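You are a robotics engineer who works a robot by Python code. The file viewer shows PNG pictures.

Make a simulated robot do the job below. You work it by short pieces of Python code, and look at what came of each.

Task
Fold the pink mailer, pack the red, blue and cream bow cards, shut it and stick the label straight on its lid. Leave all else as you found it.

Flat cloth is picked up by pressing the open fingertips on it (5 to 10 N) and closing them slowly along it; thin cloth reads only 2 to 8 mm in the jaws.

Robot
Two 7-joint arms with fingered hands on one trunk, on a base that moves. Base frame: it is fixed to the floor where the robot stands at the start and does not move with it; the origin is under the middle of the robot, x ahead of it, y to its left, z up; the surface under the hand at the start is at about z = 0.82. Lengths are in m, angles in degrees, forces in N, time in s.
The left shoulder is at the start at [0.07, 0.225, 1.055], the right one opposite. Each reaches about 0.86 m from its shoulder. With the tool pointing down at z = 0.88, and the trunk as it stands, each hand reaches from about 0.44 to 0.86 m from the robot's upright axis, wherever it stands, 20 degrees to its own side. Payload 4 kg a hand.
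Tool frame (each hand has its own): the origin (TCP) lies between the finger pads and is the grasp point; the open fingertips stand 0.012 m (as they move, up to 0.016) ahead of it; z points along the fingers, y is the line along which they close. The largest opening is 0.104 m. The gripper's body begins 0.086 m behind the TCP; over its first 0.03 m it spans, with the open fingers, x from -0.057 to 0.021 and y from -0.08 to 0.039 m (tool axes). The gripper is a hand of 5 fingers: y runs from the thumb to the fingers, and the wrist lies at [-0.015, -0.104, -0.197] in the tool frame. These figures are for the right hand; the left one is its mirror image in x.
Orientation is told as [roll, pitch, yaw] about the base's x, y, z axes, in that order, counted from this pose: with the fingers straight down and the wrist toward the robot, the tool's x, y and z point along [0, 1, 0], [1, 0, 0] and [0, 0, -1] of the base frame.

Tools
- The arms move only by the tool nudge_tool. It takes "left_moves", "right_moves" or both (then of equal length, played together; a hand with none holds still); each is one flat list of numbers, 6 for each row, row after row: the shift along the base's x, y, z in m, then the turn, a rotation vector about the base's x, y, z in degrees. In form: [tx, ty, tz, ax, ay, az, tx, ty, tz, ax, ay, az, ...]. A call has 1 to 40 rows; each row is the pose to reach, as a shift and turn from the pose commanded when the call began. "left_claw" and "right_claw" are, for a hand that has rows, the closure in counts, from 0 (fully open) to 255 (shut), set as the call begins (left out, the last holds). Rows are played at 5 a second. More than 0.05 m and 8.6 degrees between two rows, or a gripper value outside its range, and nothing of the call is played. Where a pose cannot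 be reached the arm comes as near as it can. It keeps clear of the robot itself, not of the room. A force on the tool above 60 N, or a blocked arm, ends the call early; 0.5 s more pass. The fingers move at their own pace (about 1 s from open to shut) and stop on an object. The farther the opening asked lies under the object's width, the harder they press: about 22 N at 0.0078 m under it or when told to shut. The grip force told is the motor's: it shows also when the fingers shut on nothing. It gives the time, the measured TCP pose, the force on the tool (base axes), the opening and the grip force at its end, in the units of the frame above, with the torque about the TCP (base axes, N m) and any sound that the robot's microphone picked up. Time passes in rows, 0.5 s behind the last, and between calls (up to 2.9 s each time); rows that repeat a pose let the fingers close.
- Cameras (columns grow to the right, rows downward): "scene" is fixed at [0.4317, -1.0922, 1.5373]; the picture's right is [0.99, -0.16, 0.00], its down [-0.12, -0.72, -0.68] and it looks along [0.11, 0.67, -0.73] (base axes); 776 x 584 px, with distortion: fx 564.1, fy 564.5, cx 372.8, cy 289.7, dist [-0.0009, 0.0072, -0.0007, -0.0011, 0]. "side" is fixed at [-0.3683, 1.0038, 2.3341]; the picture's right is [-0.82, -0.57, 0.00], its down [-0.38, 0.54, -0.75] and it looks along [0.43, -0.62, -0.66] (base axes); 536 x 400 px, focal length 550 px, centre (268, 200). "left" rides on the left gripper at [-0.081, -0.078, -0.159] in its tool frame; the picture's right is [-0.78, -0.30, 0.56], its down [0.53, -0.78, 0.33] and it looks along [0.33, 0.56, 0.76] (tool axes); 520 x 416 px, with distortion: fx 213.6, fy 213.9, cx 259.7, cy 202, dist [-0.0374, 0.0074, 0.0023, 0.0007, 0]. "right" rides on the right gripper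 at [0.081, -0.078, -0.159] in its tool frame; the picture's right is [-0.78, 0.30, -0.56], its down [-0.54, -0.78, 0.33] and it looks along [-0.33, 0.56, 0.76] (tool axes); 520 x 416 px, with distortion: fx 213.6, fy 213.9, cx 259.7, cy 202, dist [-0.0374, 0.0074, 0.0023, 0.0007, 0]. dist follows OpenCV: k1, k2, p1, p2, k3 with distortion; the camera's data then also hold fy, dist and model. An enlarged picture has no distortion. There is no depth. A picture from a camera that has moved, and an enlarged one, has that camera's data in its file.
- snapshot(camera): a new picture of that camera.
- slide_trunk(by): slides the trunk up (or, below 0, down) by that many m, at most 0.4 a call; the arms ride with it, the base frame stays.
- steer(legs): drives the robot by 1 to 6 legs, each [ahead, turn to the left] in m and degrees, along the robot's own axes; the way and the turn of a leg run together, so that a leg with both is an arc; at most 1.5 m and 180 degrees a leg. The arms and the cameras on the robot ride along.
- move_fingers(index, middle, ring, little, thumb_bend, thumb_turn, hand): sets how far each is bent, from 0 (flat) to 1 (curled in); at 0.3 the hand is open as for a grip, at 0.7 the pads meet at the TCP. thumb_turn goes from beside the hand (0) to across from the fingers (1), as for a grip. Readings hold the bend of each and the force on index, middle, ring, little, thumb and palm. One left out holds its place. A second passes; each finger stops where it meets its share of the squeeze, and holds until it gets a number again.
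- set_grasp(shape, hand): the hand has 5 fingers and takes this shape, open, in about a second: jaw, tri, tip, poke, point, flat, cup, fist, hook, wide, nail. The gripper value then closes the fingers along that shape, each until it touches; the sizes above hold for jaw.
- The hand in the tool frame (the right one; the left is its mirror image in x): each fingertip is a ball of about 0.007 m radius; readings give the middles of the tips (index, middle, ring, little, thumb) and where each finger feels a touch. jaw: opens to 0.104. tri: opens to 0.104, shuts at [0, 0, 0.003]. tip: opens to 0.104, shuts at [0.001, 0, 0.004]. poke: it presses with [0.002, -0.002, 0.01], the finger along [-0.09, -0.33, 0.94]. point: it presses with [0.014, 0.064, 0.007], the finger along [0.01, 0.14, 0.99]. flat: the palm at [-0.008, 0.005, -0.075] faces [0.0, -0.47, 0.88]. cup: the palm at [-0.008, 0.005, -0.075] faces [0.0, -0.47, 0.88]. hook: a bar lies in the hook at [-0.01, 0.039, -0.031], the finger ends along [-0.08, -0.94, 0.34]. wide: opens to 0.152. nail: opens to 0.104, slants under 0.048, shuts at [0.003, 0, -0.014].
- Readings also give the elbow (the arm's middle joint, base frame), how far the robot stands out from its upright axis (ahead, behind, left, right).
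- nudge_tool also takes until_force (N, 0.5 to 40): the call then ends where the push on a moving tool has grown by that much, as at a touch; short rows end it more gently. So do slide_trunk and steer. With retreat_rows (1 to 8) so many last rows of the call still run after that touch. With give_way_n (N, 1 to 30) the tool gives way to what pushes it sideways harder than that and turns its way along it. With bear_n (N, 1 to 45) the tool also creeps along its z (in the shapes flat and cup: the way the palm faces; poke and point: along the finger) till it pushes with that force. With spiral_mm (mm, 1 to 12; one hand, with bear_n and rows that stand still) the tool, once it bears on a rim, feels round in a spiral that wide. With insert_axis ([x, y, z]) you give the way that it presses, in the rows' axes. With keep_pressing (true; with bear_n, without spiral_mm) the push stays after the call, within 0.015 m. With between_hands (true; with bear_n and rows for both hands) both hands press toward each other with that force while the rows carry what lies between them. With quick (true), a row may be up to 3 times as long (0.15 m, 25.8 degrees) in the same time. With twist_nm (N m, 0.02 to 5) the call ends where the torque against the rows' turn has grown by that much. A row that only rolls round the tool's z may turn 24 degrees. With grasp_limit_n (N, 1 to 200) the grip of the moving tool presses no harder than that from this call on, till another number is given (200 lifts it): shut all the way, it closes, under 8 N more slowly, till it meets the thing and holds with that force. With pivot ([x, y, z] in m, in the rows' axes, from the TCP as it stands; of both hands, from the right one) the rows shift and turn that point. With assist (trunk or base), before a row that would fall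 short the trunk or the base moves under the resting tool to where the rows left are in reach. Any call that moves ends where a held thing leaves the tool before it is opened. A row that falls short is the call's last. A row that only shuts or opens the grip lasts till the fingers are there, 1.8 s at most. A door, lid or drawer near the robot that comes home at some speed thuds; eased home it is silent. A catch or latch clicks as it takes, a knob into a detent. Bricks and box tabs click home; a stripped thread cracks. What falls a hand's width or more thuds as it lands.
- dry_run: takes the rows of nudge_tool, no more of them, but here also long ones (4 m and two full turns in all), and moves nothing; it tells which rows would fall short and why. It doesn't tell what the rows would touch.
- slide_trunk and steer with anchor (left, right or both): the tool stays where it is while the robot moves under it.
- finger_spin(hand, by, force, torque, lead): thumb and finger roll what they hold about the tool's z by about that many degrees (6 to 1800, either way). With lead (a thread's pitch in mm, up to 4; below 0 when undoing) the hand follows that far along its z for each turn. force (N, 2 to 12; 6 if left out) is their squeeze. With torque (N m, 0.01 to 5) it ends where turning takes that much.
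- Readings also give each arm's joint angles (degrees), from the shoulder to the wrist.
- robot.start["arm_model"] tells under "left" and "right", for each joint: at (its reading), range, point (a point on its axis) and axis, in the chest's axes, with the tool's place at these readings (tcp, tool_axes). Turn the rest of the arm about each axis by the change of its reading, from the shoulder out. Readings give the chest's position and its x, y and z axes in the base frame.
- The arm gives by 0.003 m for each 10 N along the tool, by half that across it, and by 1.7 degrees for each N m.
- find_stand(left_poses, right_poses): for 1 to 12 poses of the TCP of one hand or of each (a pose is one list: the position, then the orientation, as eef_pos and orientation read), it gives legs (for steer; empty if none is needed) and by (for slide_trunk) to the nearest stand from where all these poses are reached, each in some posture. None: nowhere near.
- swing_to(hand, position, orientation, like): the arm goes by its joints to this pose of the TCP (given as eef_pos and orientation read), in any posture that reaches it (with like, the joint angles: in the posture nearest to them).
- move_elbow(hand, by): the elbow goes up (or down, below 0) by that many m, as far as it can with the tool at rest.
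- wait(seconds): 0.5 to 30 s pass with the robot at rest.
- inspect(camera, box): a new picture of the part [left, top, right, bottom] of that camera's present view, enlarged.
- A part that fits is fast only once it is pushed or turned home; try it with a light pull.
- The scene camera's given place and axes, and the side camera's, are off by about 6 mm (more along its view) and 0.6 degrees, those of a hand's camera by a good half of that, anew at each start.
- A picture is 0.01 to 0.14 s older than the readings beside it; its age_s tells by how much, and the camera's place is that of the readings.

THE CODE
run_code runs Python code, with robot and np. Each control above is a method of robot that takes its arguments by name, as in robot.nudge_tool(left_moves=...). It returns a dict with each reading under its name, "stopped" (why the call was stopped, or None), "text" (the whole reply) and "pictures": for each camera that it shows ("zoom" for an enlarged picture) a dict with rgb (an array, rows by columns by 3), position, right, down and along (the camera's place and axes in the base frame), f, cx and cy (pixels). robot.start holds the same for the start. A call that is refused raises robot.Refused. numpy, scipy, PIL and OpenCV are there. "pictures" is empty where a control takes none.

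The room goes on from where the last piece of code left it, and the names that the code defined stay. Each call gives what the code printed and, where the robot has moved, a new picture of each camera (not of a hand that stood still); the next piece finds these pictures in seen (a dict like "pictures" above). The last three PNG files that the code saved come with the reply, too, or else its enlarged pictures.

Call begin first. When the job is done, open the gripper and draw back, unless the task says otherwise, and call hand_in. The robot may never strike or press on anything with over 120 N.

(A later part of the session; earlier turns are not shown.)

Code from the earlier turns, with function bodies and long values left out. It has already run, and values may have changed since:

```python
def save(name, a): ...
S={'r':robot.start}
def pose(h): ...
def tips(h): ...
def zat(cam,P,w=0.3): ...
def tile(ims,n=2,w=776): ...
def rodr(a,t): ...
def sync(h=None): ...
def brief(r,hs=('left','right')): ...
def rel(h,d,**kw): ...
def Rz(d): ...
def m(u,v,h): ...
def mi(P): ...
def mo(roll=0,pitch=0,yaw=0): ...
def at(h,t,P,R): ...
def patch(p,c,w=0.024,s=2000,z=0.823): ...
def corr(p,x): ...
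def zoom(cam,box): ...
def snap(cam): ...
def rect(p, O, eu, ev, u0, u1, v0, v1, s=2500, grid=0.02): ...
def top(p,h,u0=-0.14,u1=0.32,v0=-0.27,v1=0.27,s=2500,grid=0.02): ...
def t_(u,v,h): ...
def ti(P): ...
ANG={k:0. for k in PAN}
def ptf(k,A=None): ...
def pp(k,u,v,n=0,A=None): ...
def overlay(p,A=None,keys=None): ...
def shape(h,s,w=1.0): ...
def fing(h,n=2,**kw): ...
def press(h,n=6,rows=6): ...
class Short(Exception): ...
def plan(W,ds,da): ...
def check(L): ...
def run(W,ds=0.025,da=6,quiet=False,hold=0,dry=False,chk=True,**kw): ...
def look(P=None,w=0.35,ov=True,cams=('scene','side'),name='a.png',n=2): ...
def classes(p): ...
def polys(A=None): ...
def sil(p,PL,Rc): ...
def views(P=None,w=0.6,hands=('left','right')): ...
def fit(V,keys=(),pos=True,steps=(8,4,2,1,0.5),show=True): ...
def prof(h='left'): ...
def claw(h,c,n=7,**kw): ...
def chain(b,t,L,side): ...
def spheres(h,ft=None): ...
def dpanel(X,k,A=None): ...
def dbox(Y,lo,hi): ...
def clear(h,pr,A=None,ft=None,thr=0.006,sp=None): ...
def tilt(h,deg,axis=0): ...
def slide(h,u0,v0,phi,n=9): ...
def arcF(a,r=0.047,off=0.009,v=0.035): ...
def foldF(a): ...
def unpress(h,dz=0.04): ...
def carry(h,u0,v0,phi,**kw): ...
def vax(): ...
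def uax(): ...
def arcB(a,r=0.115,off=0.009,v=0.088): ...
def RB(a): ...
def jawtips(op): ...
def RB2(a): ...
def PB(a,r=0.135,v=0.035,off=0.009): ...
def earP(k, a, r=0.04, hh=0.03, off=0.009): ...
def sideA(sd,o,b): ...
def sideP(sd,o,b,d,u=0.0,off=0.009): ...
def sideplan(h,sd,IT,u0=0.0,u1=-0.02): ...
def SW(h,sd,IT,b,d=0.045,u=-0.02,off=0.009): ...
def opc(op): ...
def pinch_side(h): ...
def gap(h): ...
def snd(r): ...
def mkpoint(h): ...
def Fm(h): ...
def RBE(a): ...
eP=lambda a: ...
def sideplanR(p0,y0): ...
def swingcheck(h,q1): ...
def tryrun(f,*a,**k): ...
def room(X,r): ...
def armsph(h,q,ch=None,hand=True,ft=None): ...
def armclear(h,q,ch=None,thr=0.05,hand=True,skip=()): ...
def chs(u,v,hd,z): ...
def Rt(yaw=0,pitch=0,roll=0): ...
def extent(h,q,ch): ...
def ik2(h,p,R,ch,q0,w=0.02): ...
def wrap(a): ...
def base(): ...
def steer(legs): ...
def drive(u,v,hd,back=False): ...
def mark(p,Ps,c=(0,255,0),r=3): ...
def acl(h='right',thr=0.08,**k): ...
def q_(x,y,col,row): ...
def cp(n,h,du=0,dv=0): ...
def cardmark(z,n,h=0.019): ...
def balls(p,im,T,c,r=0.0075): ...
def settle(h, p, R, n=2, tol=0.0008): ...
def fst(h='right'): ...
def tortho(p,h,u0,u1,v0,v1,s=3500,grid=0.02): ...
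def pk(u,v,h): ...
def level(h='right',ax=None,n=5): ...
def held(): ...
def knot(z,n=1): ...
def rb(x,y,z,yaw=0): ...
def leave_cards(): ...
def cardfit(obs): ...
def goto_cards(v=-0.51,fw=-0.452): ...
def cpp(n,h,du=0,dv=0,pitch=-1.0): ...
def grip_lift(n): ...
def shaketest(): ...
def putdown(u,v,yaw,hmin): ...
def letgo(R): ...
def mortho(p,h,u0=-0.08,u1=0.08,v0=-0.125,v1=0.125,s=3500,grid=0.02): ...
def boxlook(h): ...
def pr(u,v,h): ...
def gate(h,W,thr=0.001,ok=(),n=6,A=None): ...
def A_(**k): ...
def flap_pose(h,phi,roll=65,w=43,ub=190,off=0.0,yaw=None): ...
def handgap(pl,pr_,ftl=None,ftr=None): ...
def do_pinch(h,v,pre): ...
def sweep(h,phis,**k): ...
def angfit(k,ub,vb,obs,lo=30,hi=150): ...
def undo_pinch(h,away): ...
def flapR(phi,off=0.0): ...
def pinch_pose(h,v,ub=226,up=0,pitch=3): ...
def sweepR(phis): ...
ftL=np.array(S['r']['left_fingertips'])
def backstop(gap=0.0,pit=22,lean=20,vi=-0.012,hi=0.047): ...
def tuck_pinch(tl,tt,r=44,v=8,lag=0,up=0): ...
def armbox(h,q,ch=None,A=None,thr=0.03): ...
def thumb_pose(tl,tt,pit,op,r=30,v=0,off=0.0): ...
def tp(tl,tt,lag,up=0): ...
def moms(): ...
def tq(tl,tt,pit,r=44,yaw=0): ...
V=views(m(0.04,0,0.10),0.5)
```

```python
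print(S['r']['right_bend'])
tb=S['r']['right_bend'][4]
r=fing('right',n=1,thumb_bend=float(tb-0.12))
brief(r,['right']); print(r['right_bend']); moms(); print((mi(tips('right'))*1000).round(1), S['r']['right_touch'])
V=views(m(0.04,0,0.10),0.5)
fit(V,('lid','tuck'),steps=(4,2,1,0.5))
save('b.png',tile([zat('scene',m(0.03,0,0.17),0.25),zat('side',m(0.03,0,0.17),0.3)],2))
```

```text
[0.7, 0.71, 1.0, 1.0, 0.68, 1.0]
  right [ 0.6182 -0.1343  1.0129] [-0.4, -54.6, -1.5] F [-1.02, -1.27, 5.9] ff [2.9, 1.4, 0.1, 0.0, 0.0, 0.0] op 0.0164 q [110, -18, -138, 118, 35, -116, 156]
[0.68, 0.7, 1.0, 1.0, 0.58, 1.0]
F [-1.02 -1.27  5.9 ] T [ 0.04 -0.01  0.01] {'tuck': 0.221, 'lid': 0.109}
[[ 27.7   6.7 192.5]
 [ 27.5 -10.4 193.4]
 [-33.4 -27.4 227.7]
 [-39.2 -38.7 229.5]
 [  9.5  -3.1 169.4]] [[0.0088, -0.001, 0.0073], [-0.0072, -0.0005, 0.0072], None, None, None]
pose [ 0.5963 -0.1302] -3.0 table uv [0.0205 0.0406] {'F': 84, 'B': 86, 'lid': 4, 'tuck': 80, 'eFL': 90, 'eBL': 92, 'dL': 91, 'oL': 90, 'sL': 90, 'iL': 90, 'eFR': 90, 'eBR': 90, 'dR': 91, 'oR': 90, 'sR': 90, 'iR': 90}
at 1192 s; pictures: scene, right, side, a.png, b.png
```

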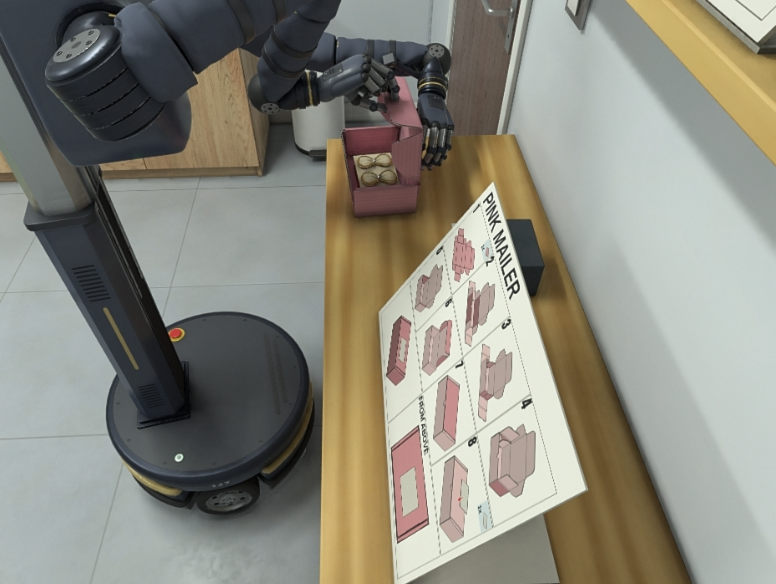

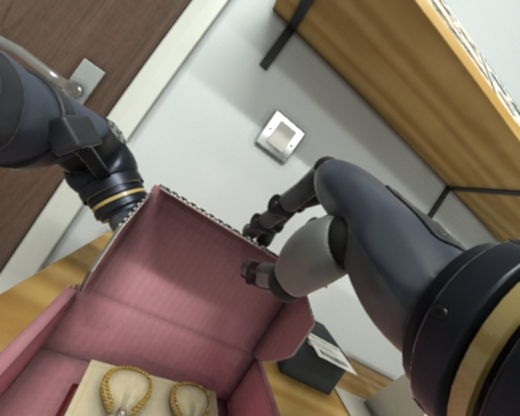

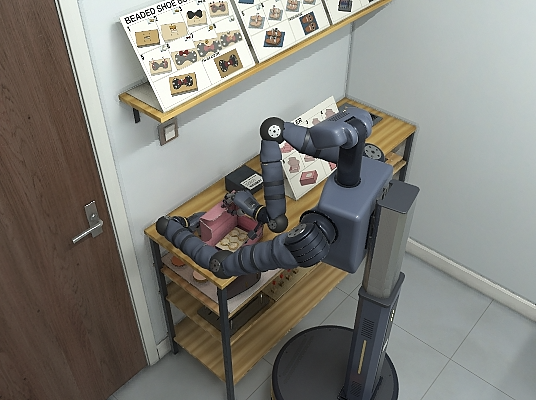

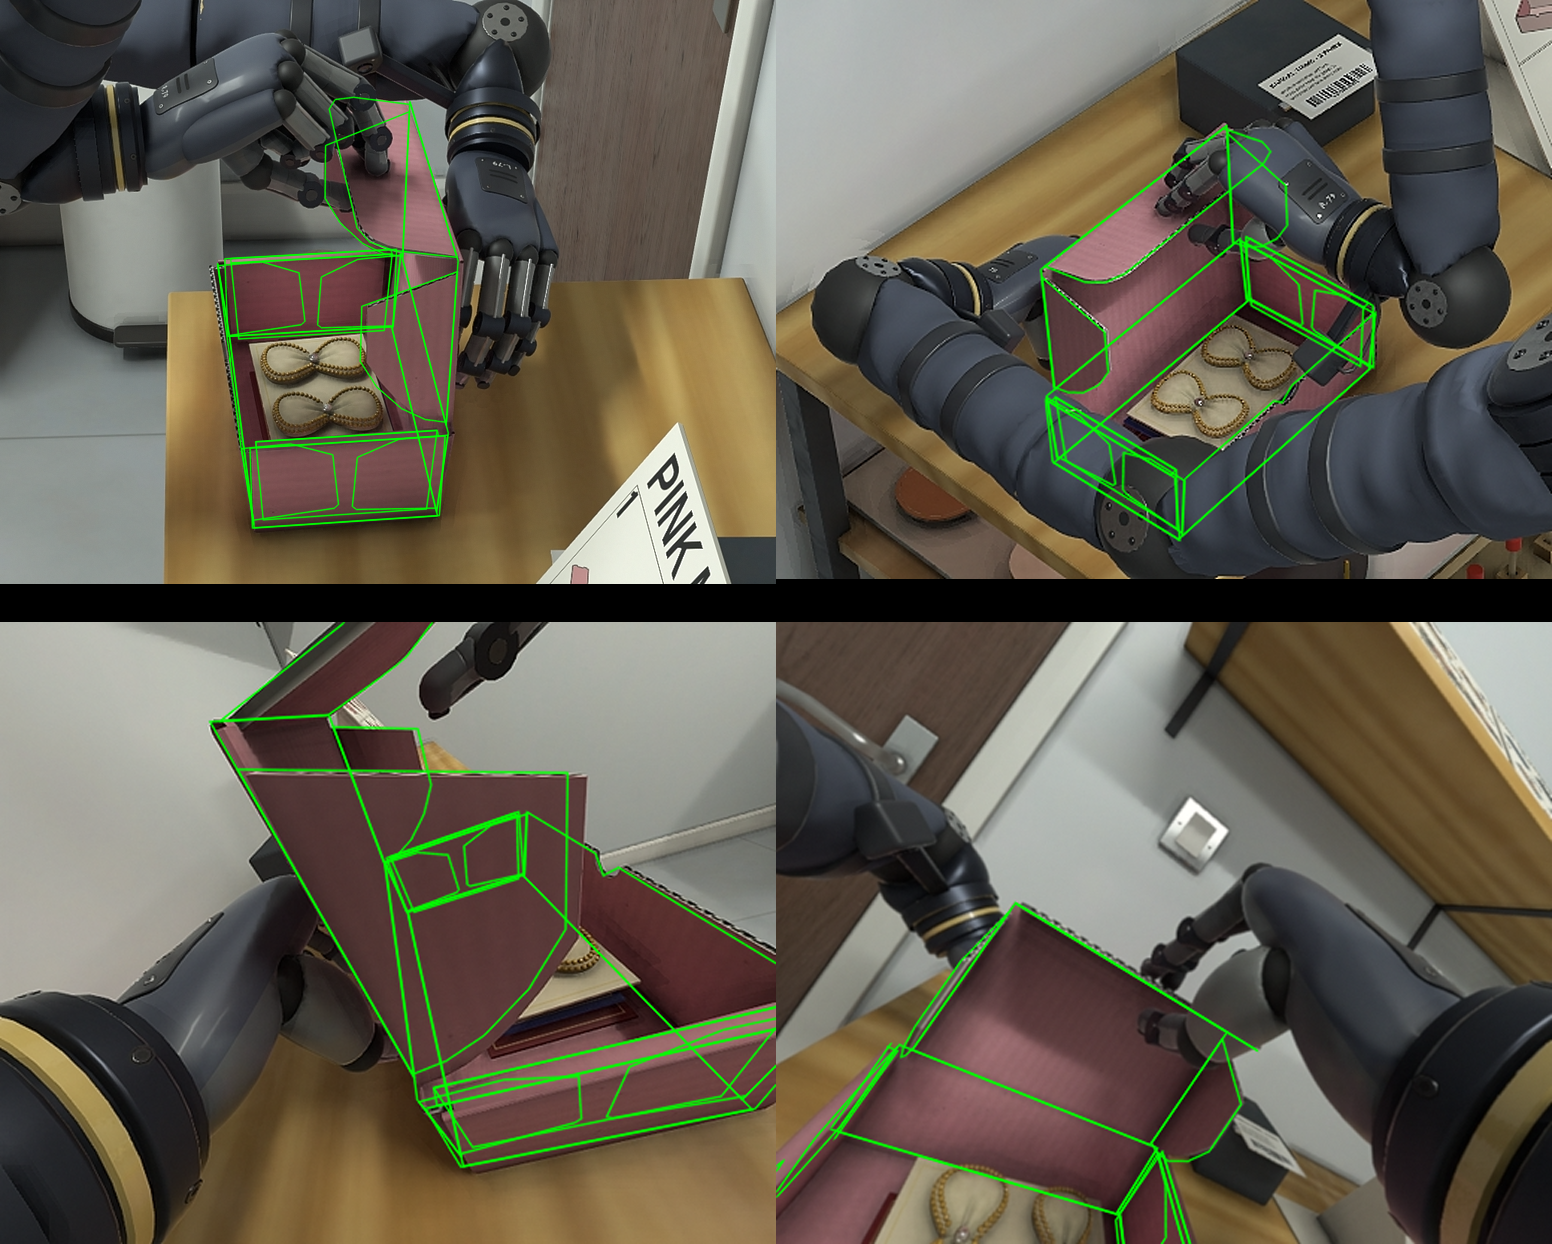

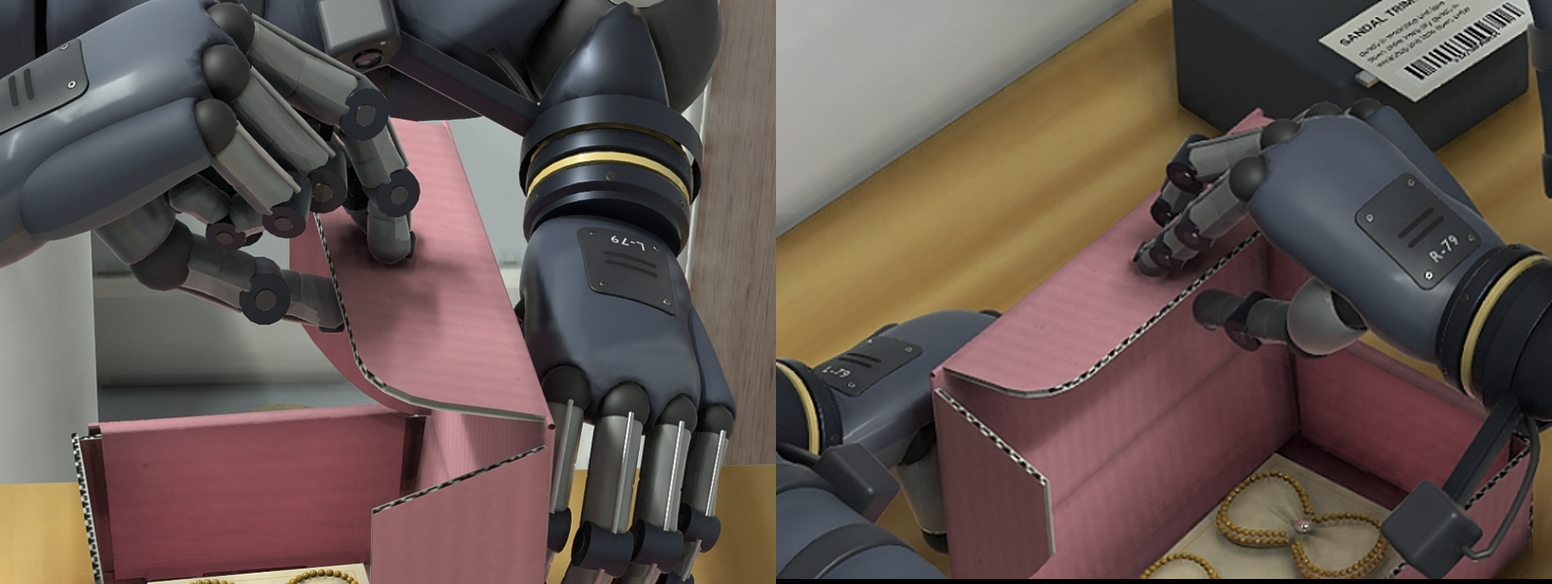

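```python
sync('right')
r=rel('right',[-0.001,0,-0.0105],ds=0.002)
moms(); print((mi(tips('right'))*1000).round(1), S['r']['right_touch'])
V=views(m(0.04,0,0.10),0.5); ANG['tuck']=92
fit(V,('lid','tuck'),steps=(4,2,1,0.5))
```

```text
right [ 0.618  -0.1335  1.0022] [-0.4, -54.6, -1.6] F [-1.1, -1.5, 4.9] ff [1.1, 4.4, 0.1, 0.0, 0.0, 0.0] op 0.0164 q [109, -19, -140, 117, 35, -116, 157]
F [-1.1 -1.5  4.9] T [-0.01 -0.04 -0.04] {'tuck': 0.159, 'lid': 0.042}
[[ 27.8   7.4 182.8]
 [ 29.2  -9.7 183. ]
 [-33.3 -28.  217. ]
 [-38.9 -39.3 218.8]
 [ 10.2  -4.8 160.6]] [[0.01, 0.0, 0.0085], [-0.0018, 0.0032, 0.0121], None, None, None]
pose [ 0.5973 -0.1292] -2.6 table uv [0.0213 0.0417] {'F': 84, 'B': 86, 'lid': 4, 'tuck': 100, 'eFL': 90, 'eBL': 92, 'dL': 91, 'oL': 90, 'sL': 90, 'iL': 90, 'eFR': 90, 'eBR': 90, 'dR': 91, 'oR': 90, 'sR': 90, 'iR': 90}
at 1194 s; pictures: scene, right, side, a.png
```

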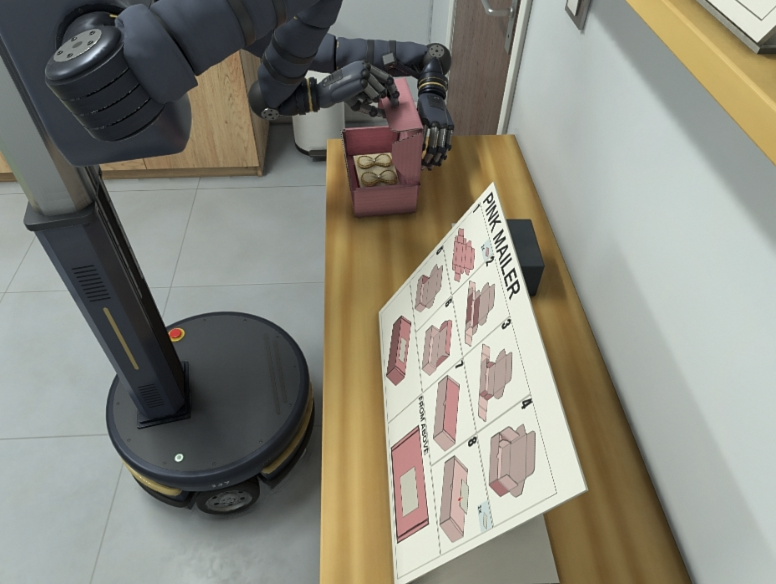

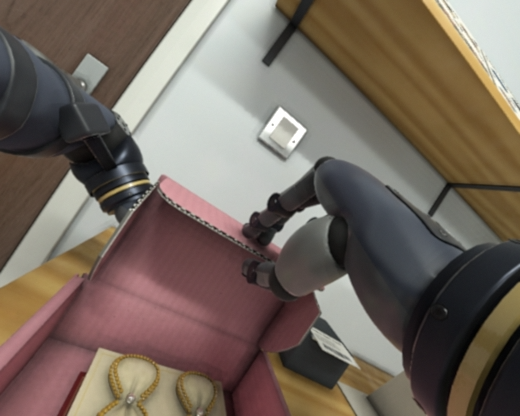

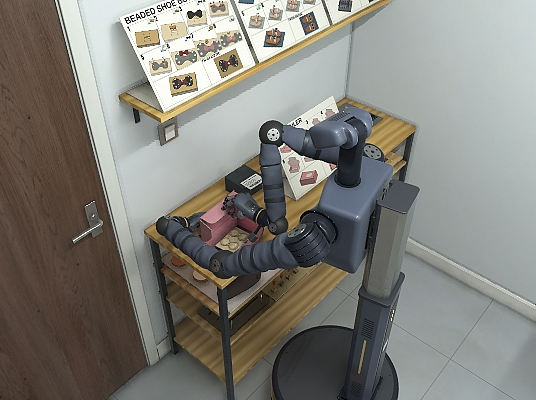

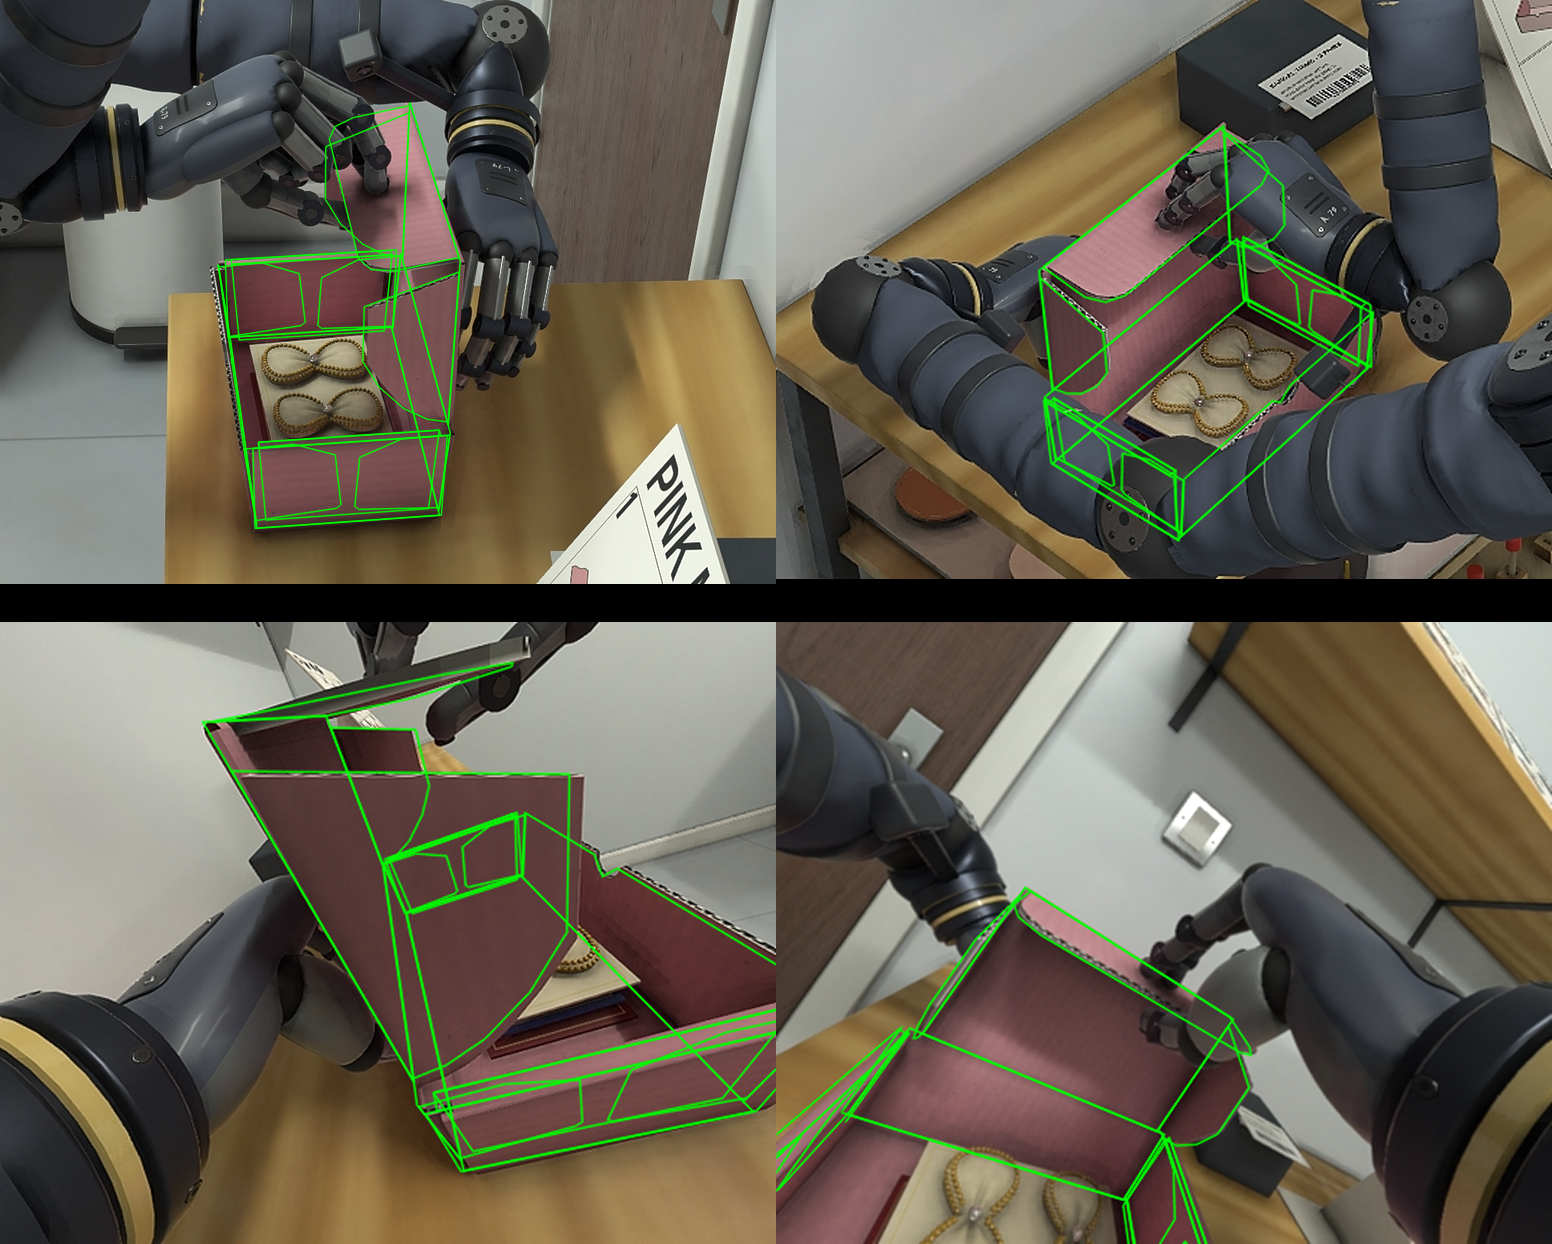

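```python
ANG['tuck']=98
r=fing('right',n=1,thumb_bend=0.36)
ftR=np.array(S['r']['right_fingertips']); print(ftR, S['r']['right_bend'])
FT=(ftR[0]+ftR[1])/2
def fpose(tl,tt,pit,r=32,v=0,off=0):
    A=A_(lid=tl,tuck=tt); P=pp('tuck',237+r,v,-8.3-off,A)
    return at('right',FT,P,mo(0,pit,0)),A
print((mi(pose('right')[0])*1000).round(1))
path=[(4,98,-54.5,32.5),(12,94,-50,31.5),(25,92,-44,29.5),(40,90,-38,27)]
for a in path:
    q,A=fpose(*a); print(a,(mi(q[0])*1000).round(1),clear('right',q,A=A,ft=ftR,thr=0.005))
sync('right')
run({'right':[fpose(*a)[0] for a in path[1:]]},ds=0.005,da=3,dry=True)
for l in (-5,-10,-20): print(l,clear('left',pose('left'),A=A_(lid=l),ft=ftL,thr=0.005))
```

```text
[[ 0.0094  0.0041  0.0046]
 [-0.0071  0.0053  0.004 ]
 [-0.025  -0.0039 -0.0654]
 [-0.0362 -0.0059 -0.0712]
 [-0.006  -0.05    0.0034]] [0.69, 0.7, 1.0, 1.0, 0.35, 1.0]
[ 21.5  -3.2 181.6]
(4, 98, -54.5, 32.5) [ 22.5  -1.1 181.7] {'tuck': ('ind2', -1.3)}
(12, 94, -50, 31.5) [  7.2  -1.1 178.8] {'tuck': ('ind2', -1.3)}
(25, 92, -44, 29.5) [-15.8  -1.2 167.2] {'tuck': ('ind2', -1.2)}
(40, 90, -38, 27) [-38.4  -1.2 148.1] {'tuck': ('ind2', -1.0)}
dry: ok 15
-5 {'B': ('ring2', -6.9), 'lid': ('lit2', -8.5)}
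-10 {'B': ('ring2', -6.9), 'lid': ('lit2', -8.5)}
-20 {'B': ('ring2', -6.9), 'lid': ('lit2', -8.9), 'dL': ('palm', -7.0)}
at 1195 s; pictures: scene, right, side
```

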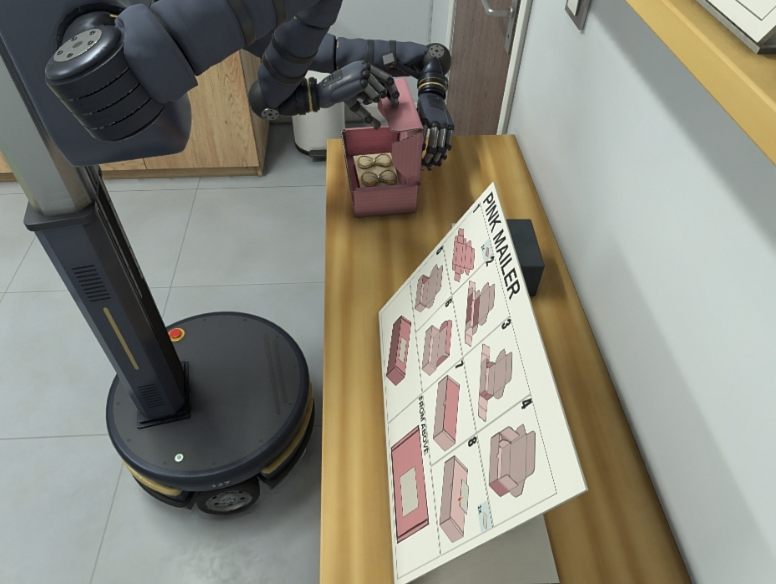

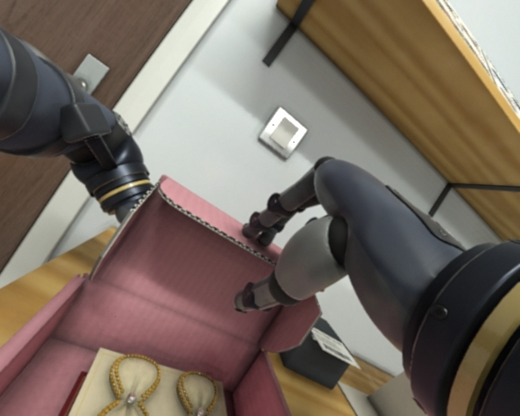

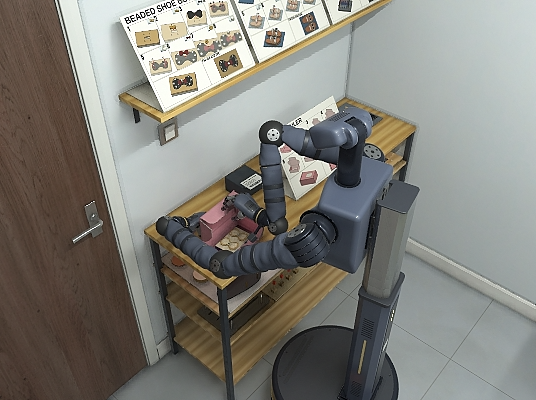

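```python
W=[fpose(*a,v=-2)[0] for a in path[1:3]]
r=run({'right':W},ds=0.004,da=2.5,until_force=6)
ANG.update(lid=25,tuck=92)
V=views(m(0.02,0,0.08),0.45)
fit(V,('lid','tuck'),steps=(4,2,1,0.5))
moms(); brief(S['r']); print((mi(tips('right'))*1000).round(1))
save('b.png',tile([zat('scene',m(0.03,-0.1,0.08),0.16),zat('left',m(0.03,0.1,0.08),0.16),zat('right',m(0.03,0.1,0.08),0.16),zat('side',m(0.03,0.1,0.08),0.2)],2))
```

```text
right [ 0.5811 -0.1311  0.9889] [-0.4, -44.1, -2.4] F [-0.6, 0.3, 4.4] ff [0.0, 4.1, 0.1, 0.1, 0.0, 0.1] op 0.042 q [107, -15, -131, 122, 38, -115, 152]
pose [ 0.5943 -0.1317] -1.2 table uv [0.0186 0.0389] {'F': 84, 'B': 86, 'lid': 20, 'tuck': 100, 'eFL': 90, 'eBL': 92, 'dL': 91, 'oL': 90, 'sL': 90, 'iL': 90, 'eFR': 90, 'eBR': 90, 'dR': 91, 'oR': 90, 'sR': 90, 'iR': 90}
F [-0.6  0.3  4.4] T [-0.05 -0.04 -0.02] {'tuck': 0.15, 'lid': 0.232}
  left [ 0.6734 -0.1188  0.8559] [-21.6, -21.7, -85.6] F [0.2, 0.9, -0.6] ff [0.0, 0.1, 0.0, 0.0, 0.1, 0.0] op 0.0445 q [51, 8, -35, 43, 93, -93, -72]
  right [ 0.5811 -0.1311  0.9889] [-0.4, -44.1, -2.4] F [-0.6, 0.3, 4.4] ff [0.0, 4.1, 0.1, 0.1, 0.0, 0.1] op 0.042 q [107, -15, -131, 122, 38, -115, 152]
[[ -8.1  10.8 168.6]
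 [ -6.3  -7.6 170.2]
 [-62.2 -23.2 213.3]
 [-67.9 -34.2 216.1]
 [-47.5  -5.1 130.7]]
at 1198 s; pictures: scene, right, side, a.png, b.png
```

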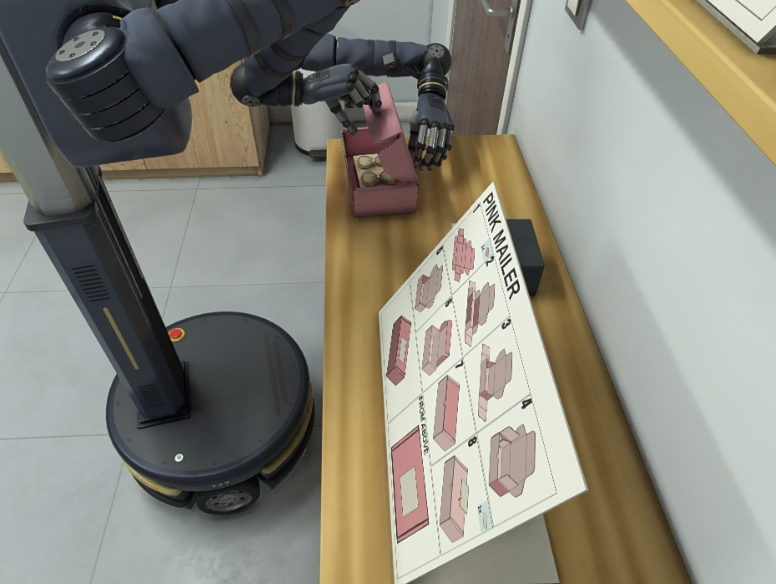

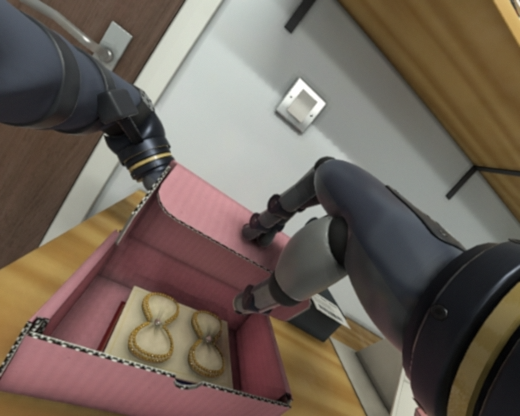

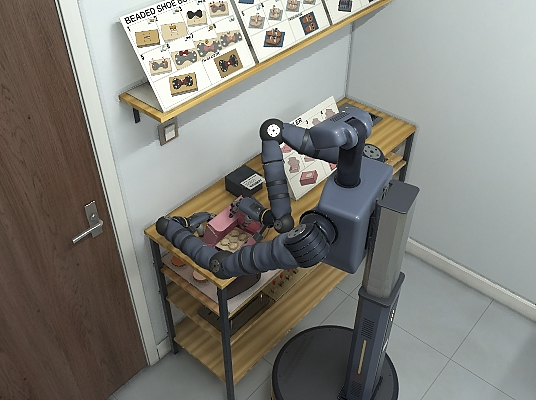

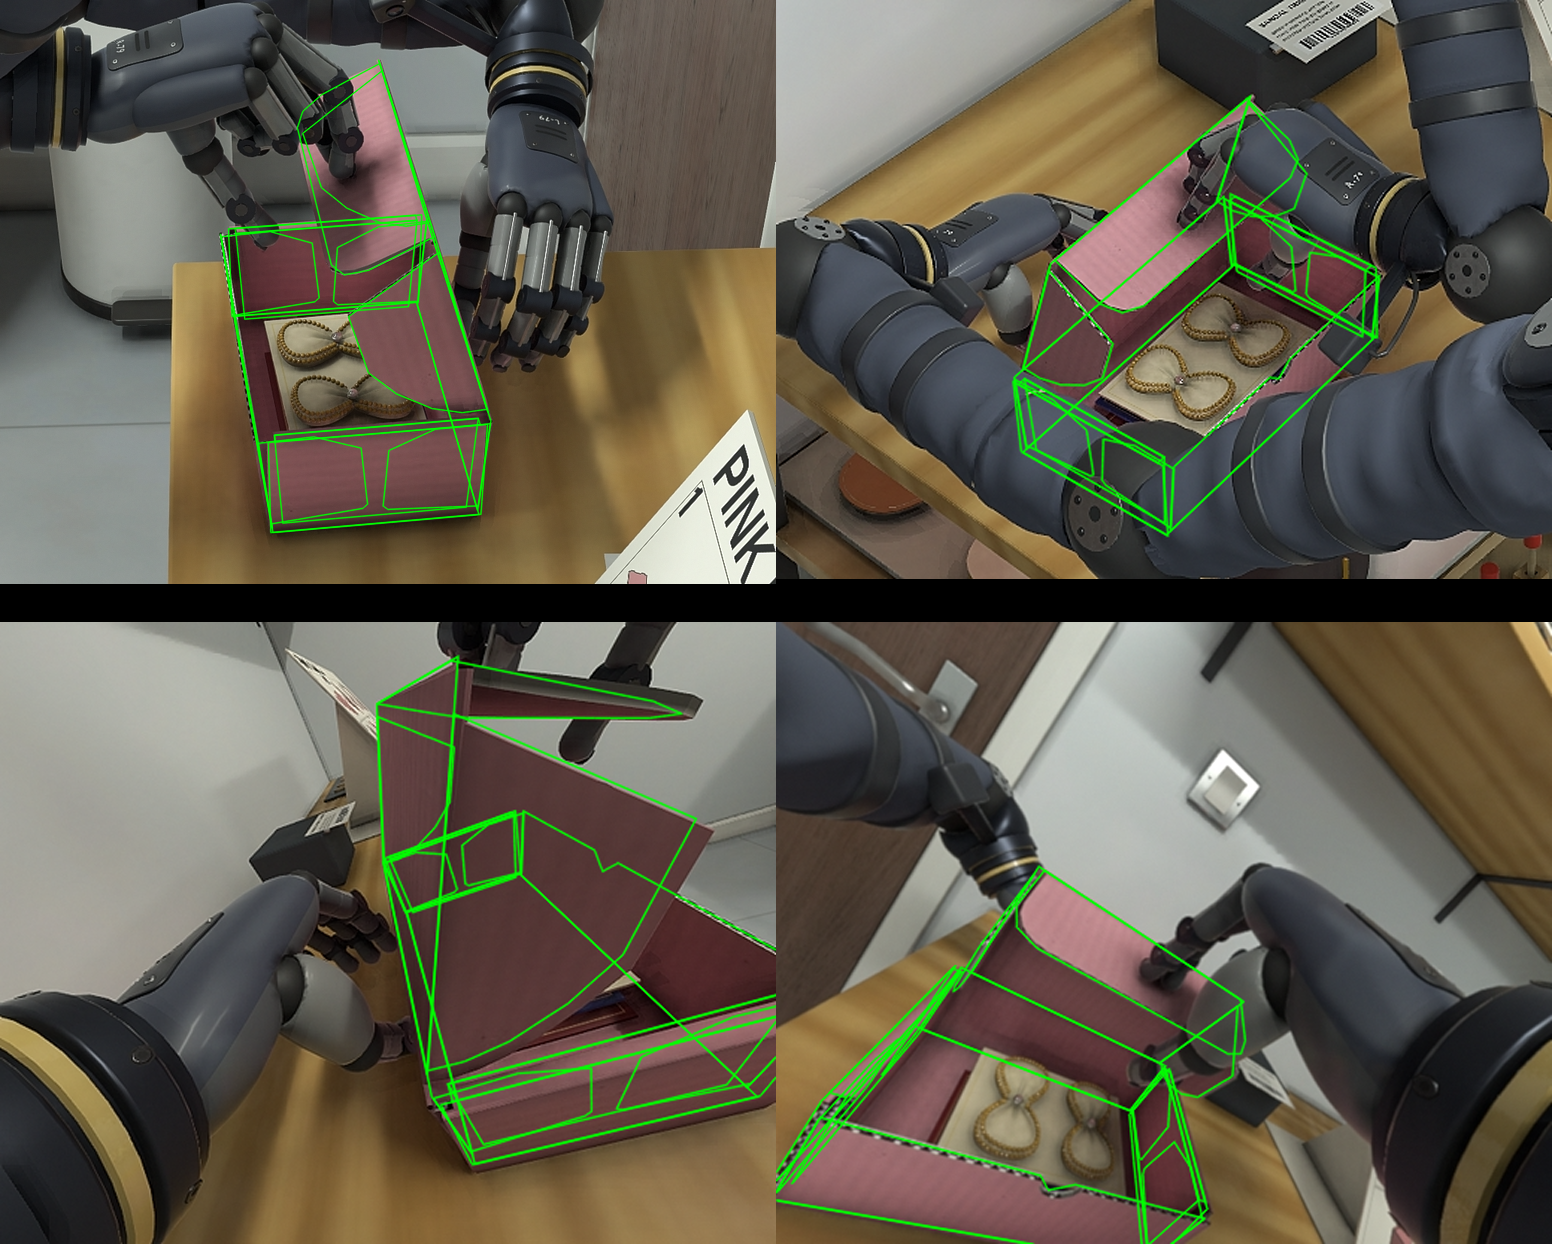

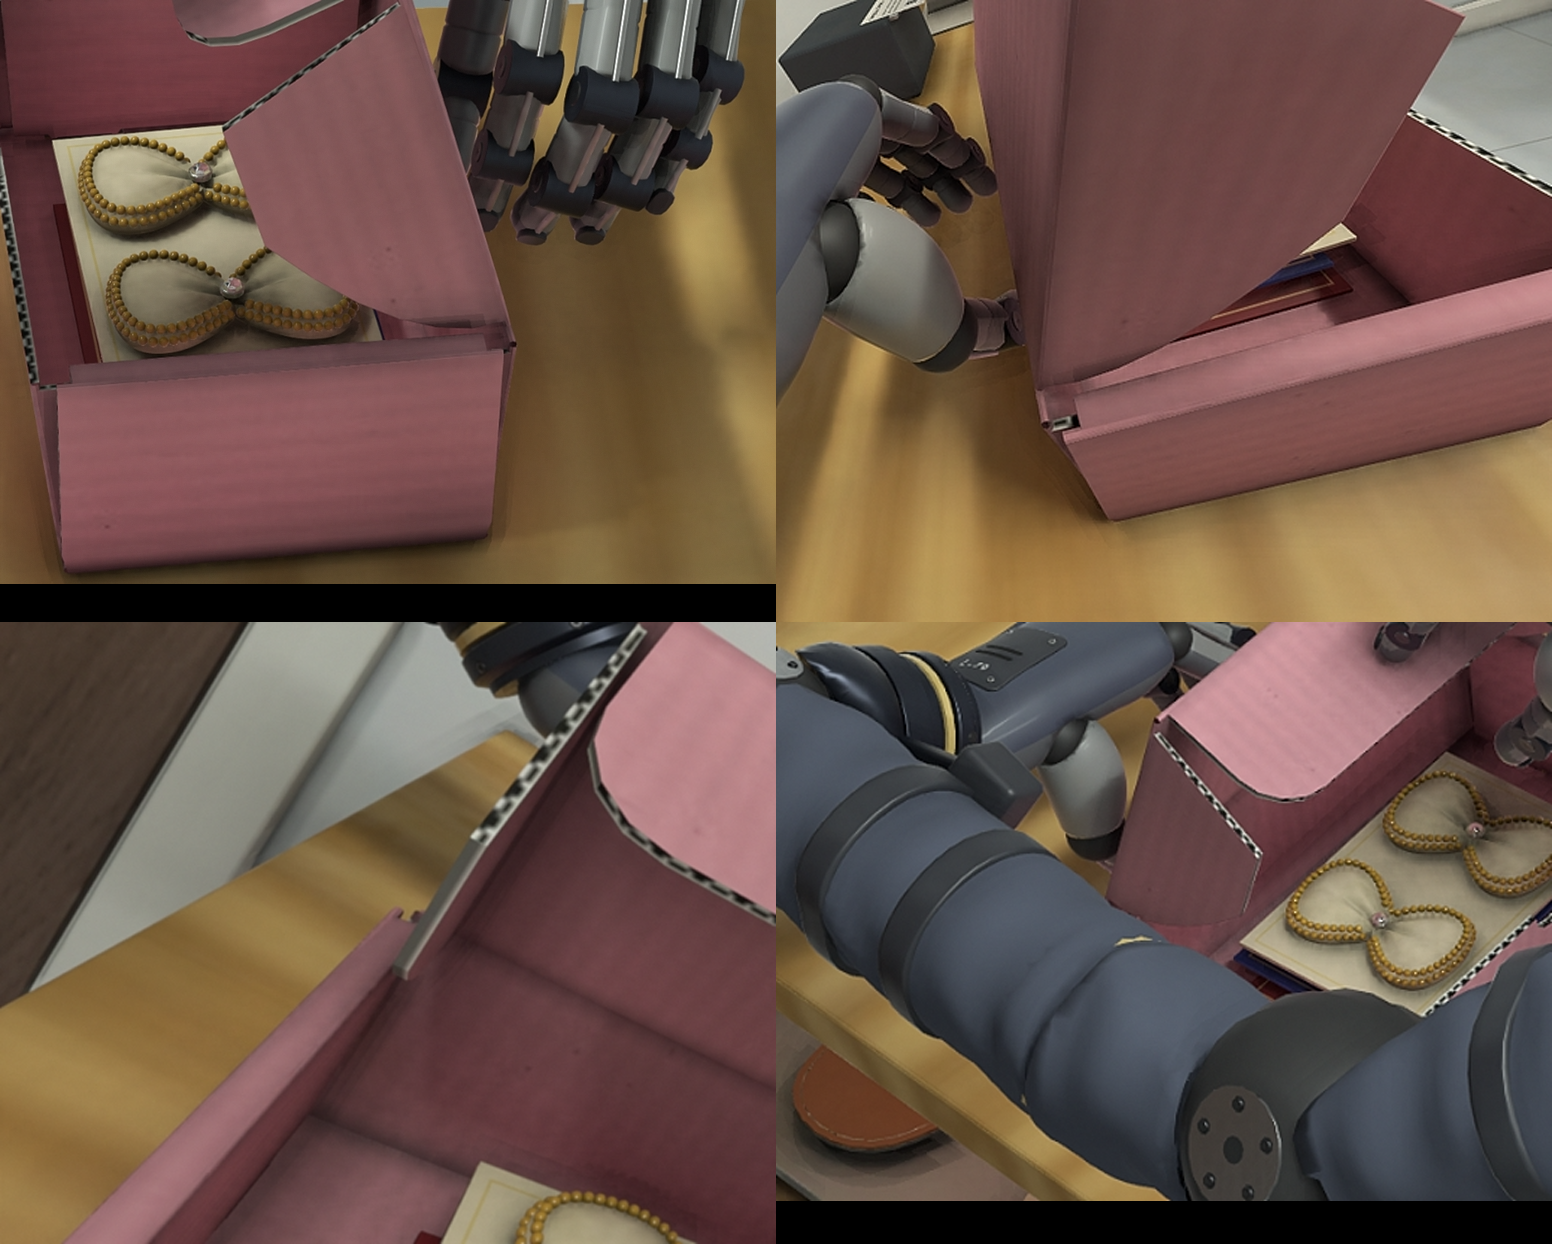

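```python
for l in (0,-5,-10,-15,-20,-25): print(l,clear('left',pose('left'),A=A_(lid=l),thr=0.012))
print((mi(tips('left'))*1000).round(1))
pl=pose('left')
for d in (0.02,0.03):
    q=(pl[0]+uax()*d,pl[1]); print(d,clear('left',q,A=A_(lid=-22),thr=0.012))
for a in [(12,90,-44,34,0),(0,78,-42,36,0),(-12,66,-40,38,0),(-20,58,-36,38,3),(-20,58,-30,38,25)]:
    q,A=fpose(*a[:4],v=-2,off=a[4]); print(a,(mi(q[0])*1000).round(1),clear('right',q,A=A,thr=0.005),handgap(pl,q))
```

```text
0 {'B': ('ind2', 4.0), 'lid': ('ind1', 7.1)}
-5 {'B': ('ind2', 4.0), 'lid': ('ind1', 7.1)}
-10 {'B': ('ind2', 4.0), 'lid': ('palm', 7.0)}
-15 {'B': ('ind2', 4.0), 'lid': ('palm', 1.2), 'dL': ('palm', 5.7)}
-20 {'B': ('ind2', 4.0), 'lid': ('palm', -4.6), 'dL': ('palm', -1.2)}
-25 {'B': ('ind2', 4.0), 'lid': ('palm', -10.6), 'tuck': ('wrist', 6.4), 'dL': ('palm', -8.1)}
[[ 75.  -13.3  45.8]
 [ 90.  -15.5  39.9]
 [108.3 -14.4  38.1]
 [126.4 -12.2  43.3]
 [ 75.7  41.6  21.9]]
0.02 {'lid': ('palm', 11.0)}
0.03 {}
(12, 90, -44, 34, 0) [  4.9  -3.2 181.3] {'tuck': ('ind2', -0.9)} ('palm', 'ind2', 87)
(0, 78, -42, 36, 0) [ 31.3  -3.1 197. ] {'tuck': ('ind2', -1.5)} ('palm', 'ind2', 78)
(-12, 66, -40, 38, 0) [ 63.5  -3.1 206.2] {'tuck': ('ind2', -1.9)} ('palm', 'ind2', 70)
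(-20, 58, -36, 38, 3) [ 90.5  -3.1 208.5] {'tuck': ('ind2', 0.9)} ('palm', 'thumb2', 58)
(-20, 58, -30, 38, 25) [108.8  -3.1 221.6] {} ('palm', 'thumb2', 64)
at 1198 s; pictures: none, as the robot has not moved
```

```python
sync('right')
W=[fpose(*a[:4],v=-2,off=a[4])[0] for a in [(12,88,-43,35,1),(0,76,-40,37,2),(-10,64,-34,38,4),(-14,56,-24,38,12),(-14,56,-12,40,35)]]
print([(mi(w[0])*1000).round() for w in W])
r=run({'right':W},ds=0.008,da=3)
ANG.update(lid=-14,tuck=58)
V=views(m(0.04,0,0.1),0.5)
fit(V,('lid','tuck'),steps=(4,2,1,0.5))
brief(S['r'])
```

```text
[array([  4.,  -3., 184.]), array([ 32.,  -3., 201.]), array([ 62.,  -3., 211.]), array([ 84.,  -3., 219.]), array([101.,  -3., 236.])]
  off right 0.0047 0.6
  right [ 0.6946 -0.1375  1.0511] [-0.1, -11.4, -1.2] F [-0.9, 0.3, 0.1] ff [0.1, 0.1, 0.0, 0.0, 0.3, 0.1] op 0.0465 q [112, 14, -111, 104, 58, -78, 105]
pose [ 0.5953 -0.1317] -1.6 table uv [0.0196 0.039 ] {'F': 84, 'B': 86, 'lid': -14, 'tuck': 68, 'eFL': 90, 'eBL': 92, 'dL': 91, 'oL': 90, 'sL': 90, 'iL': 90, 'eFR': 90, 'eBR': 90, 'dR': 91, 'oR': 90, 'sR': 90, 'iR': 90}
  left [ 0.6737 -0.1193  0.8557] [-21.6, -21.6, -85.7] F [0.3, -0.5, 0.4] ff [0.0, 0.0, 0.1, 0.0, 0.0, 0.0] op 0.0443 q [51, 8, -35, 43, 93, -92, -72]
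  right [ 0.6946 -0.1375  1.0511] [-0.1, -11.4, -1.2] F [-0.9, 0.3, 0.1] ff [0.1, 0.1, 0.0, 0.0, 0.3, 0.1] op 0.0465 q [112, 14, -111, 104, 58, -78, 105]
at 1203 s; pictures: scene, right, side, a.png
```

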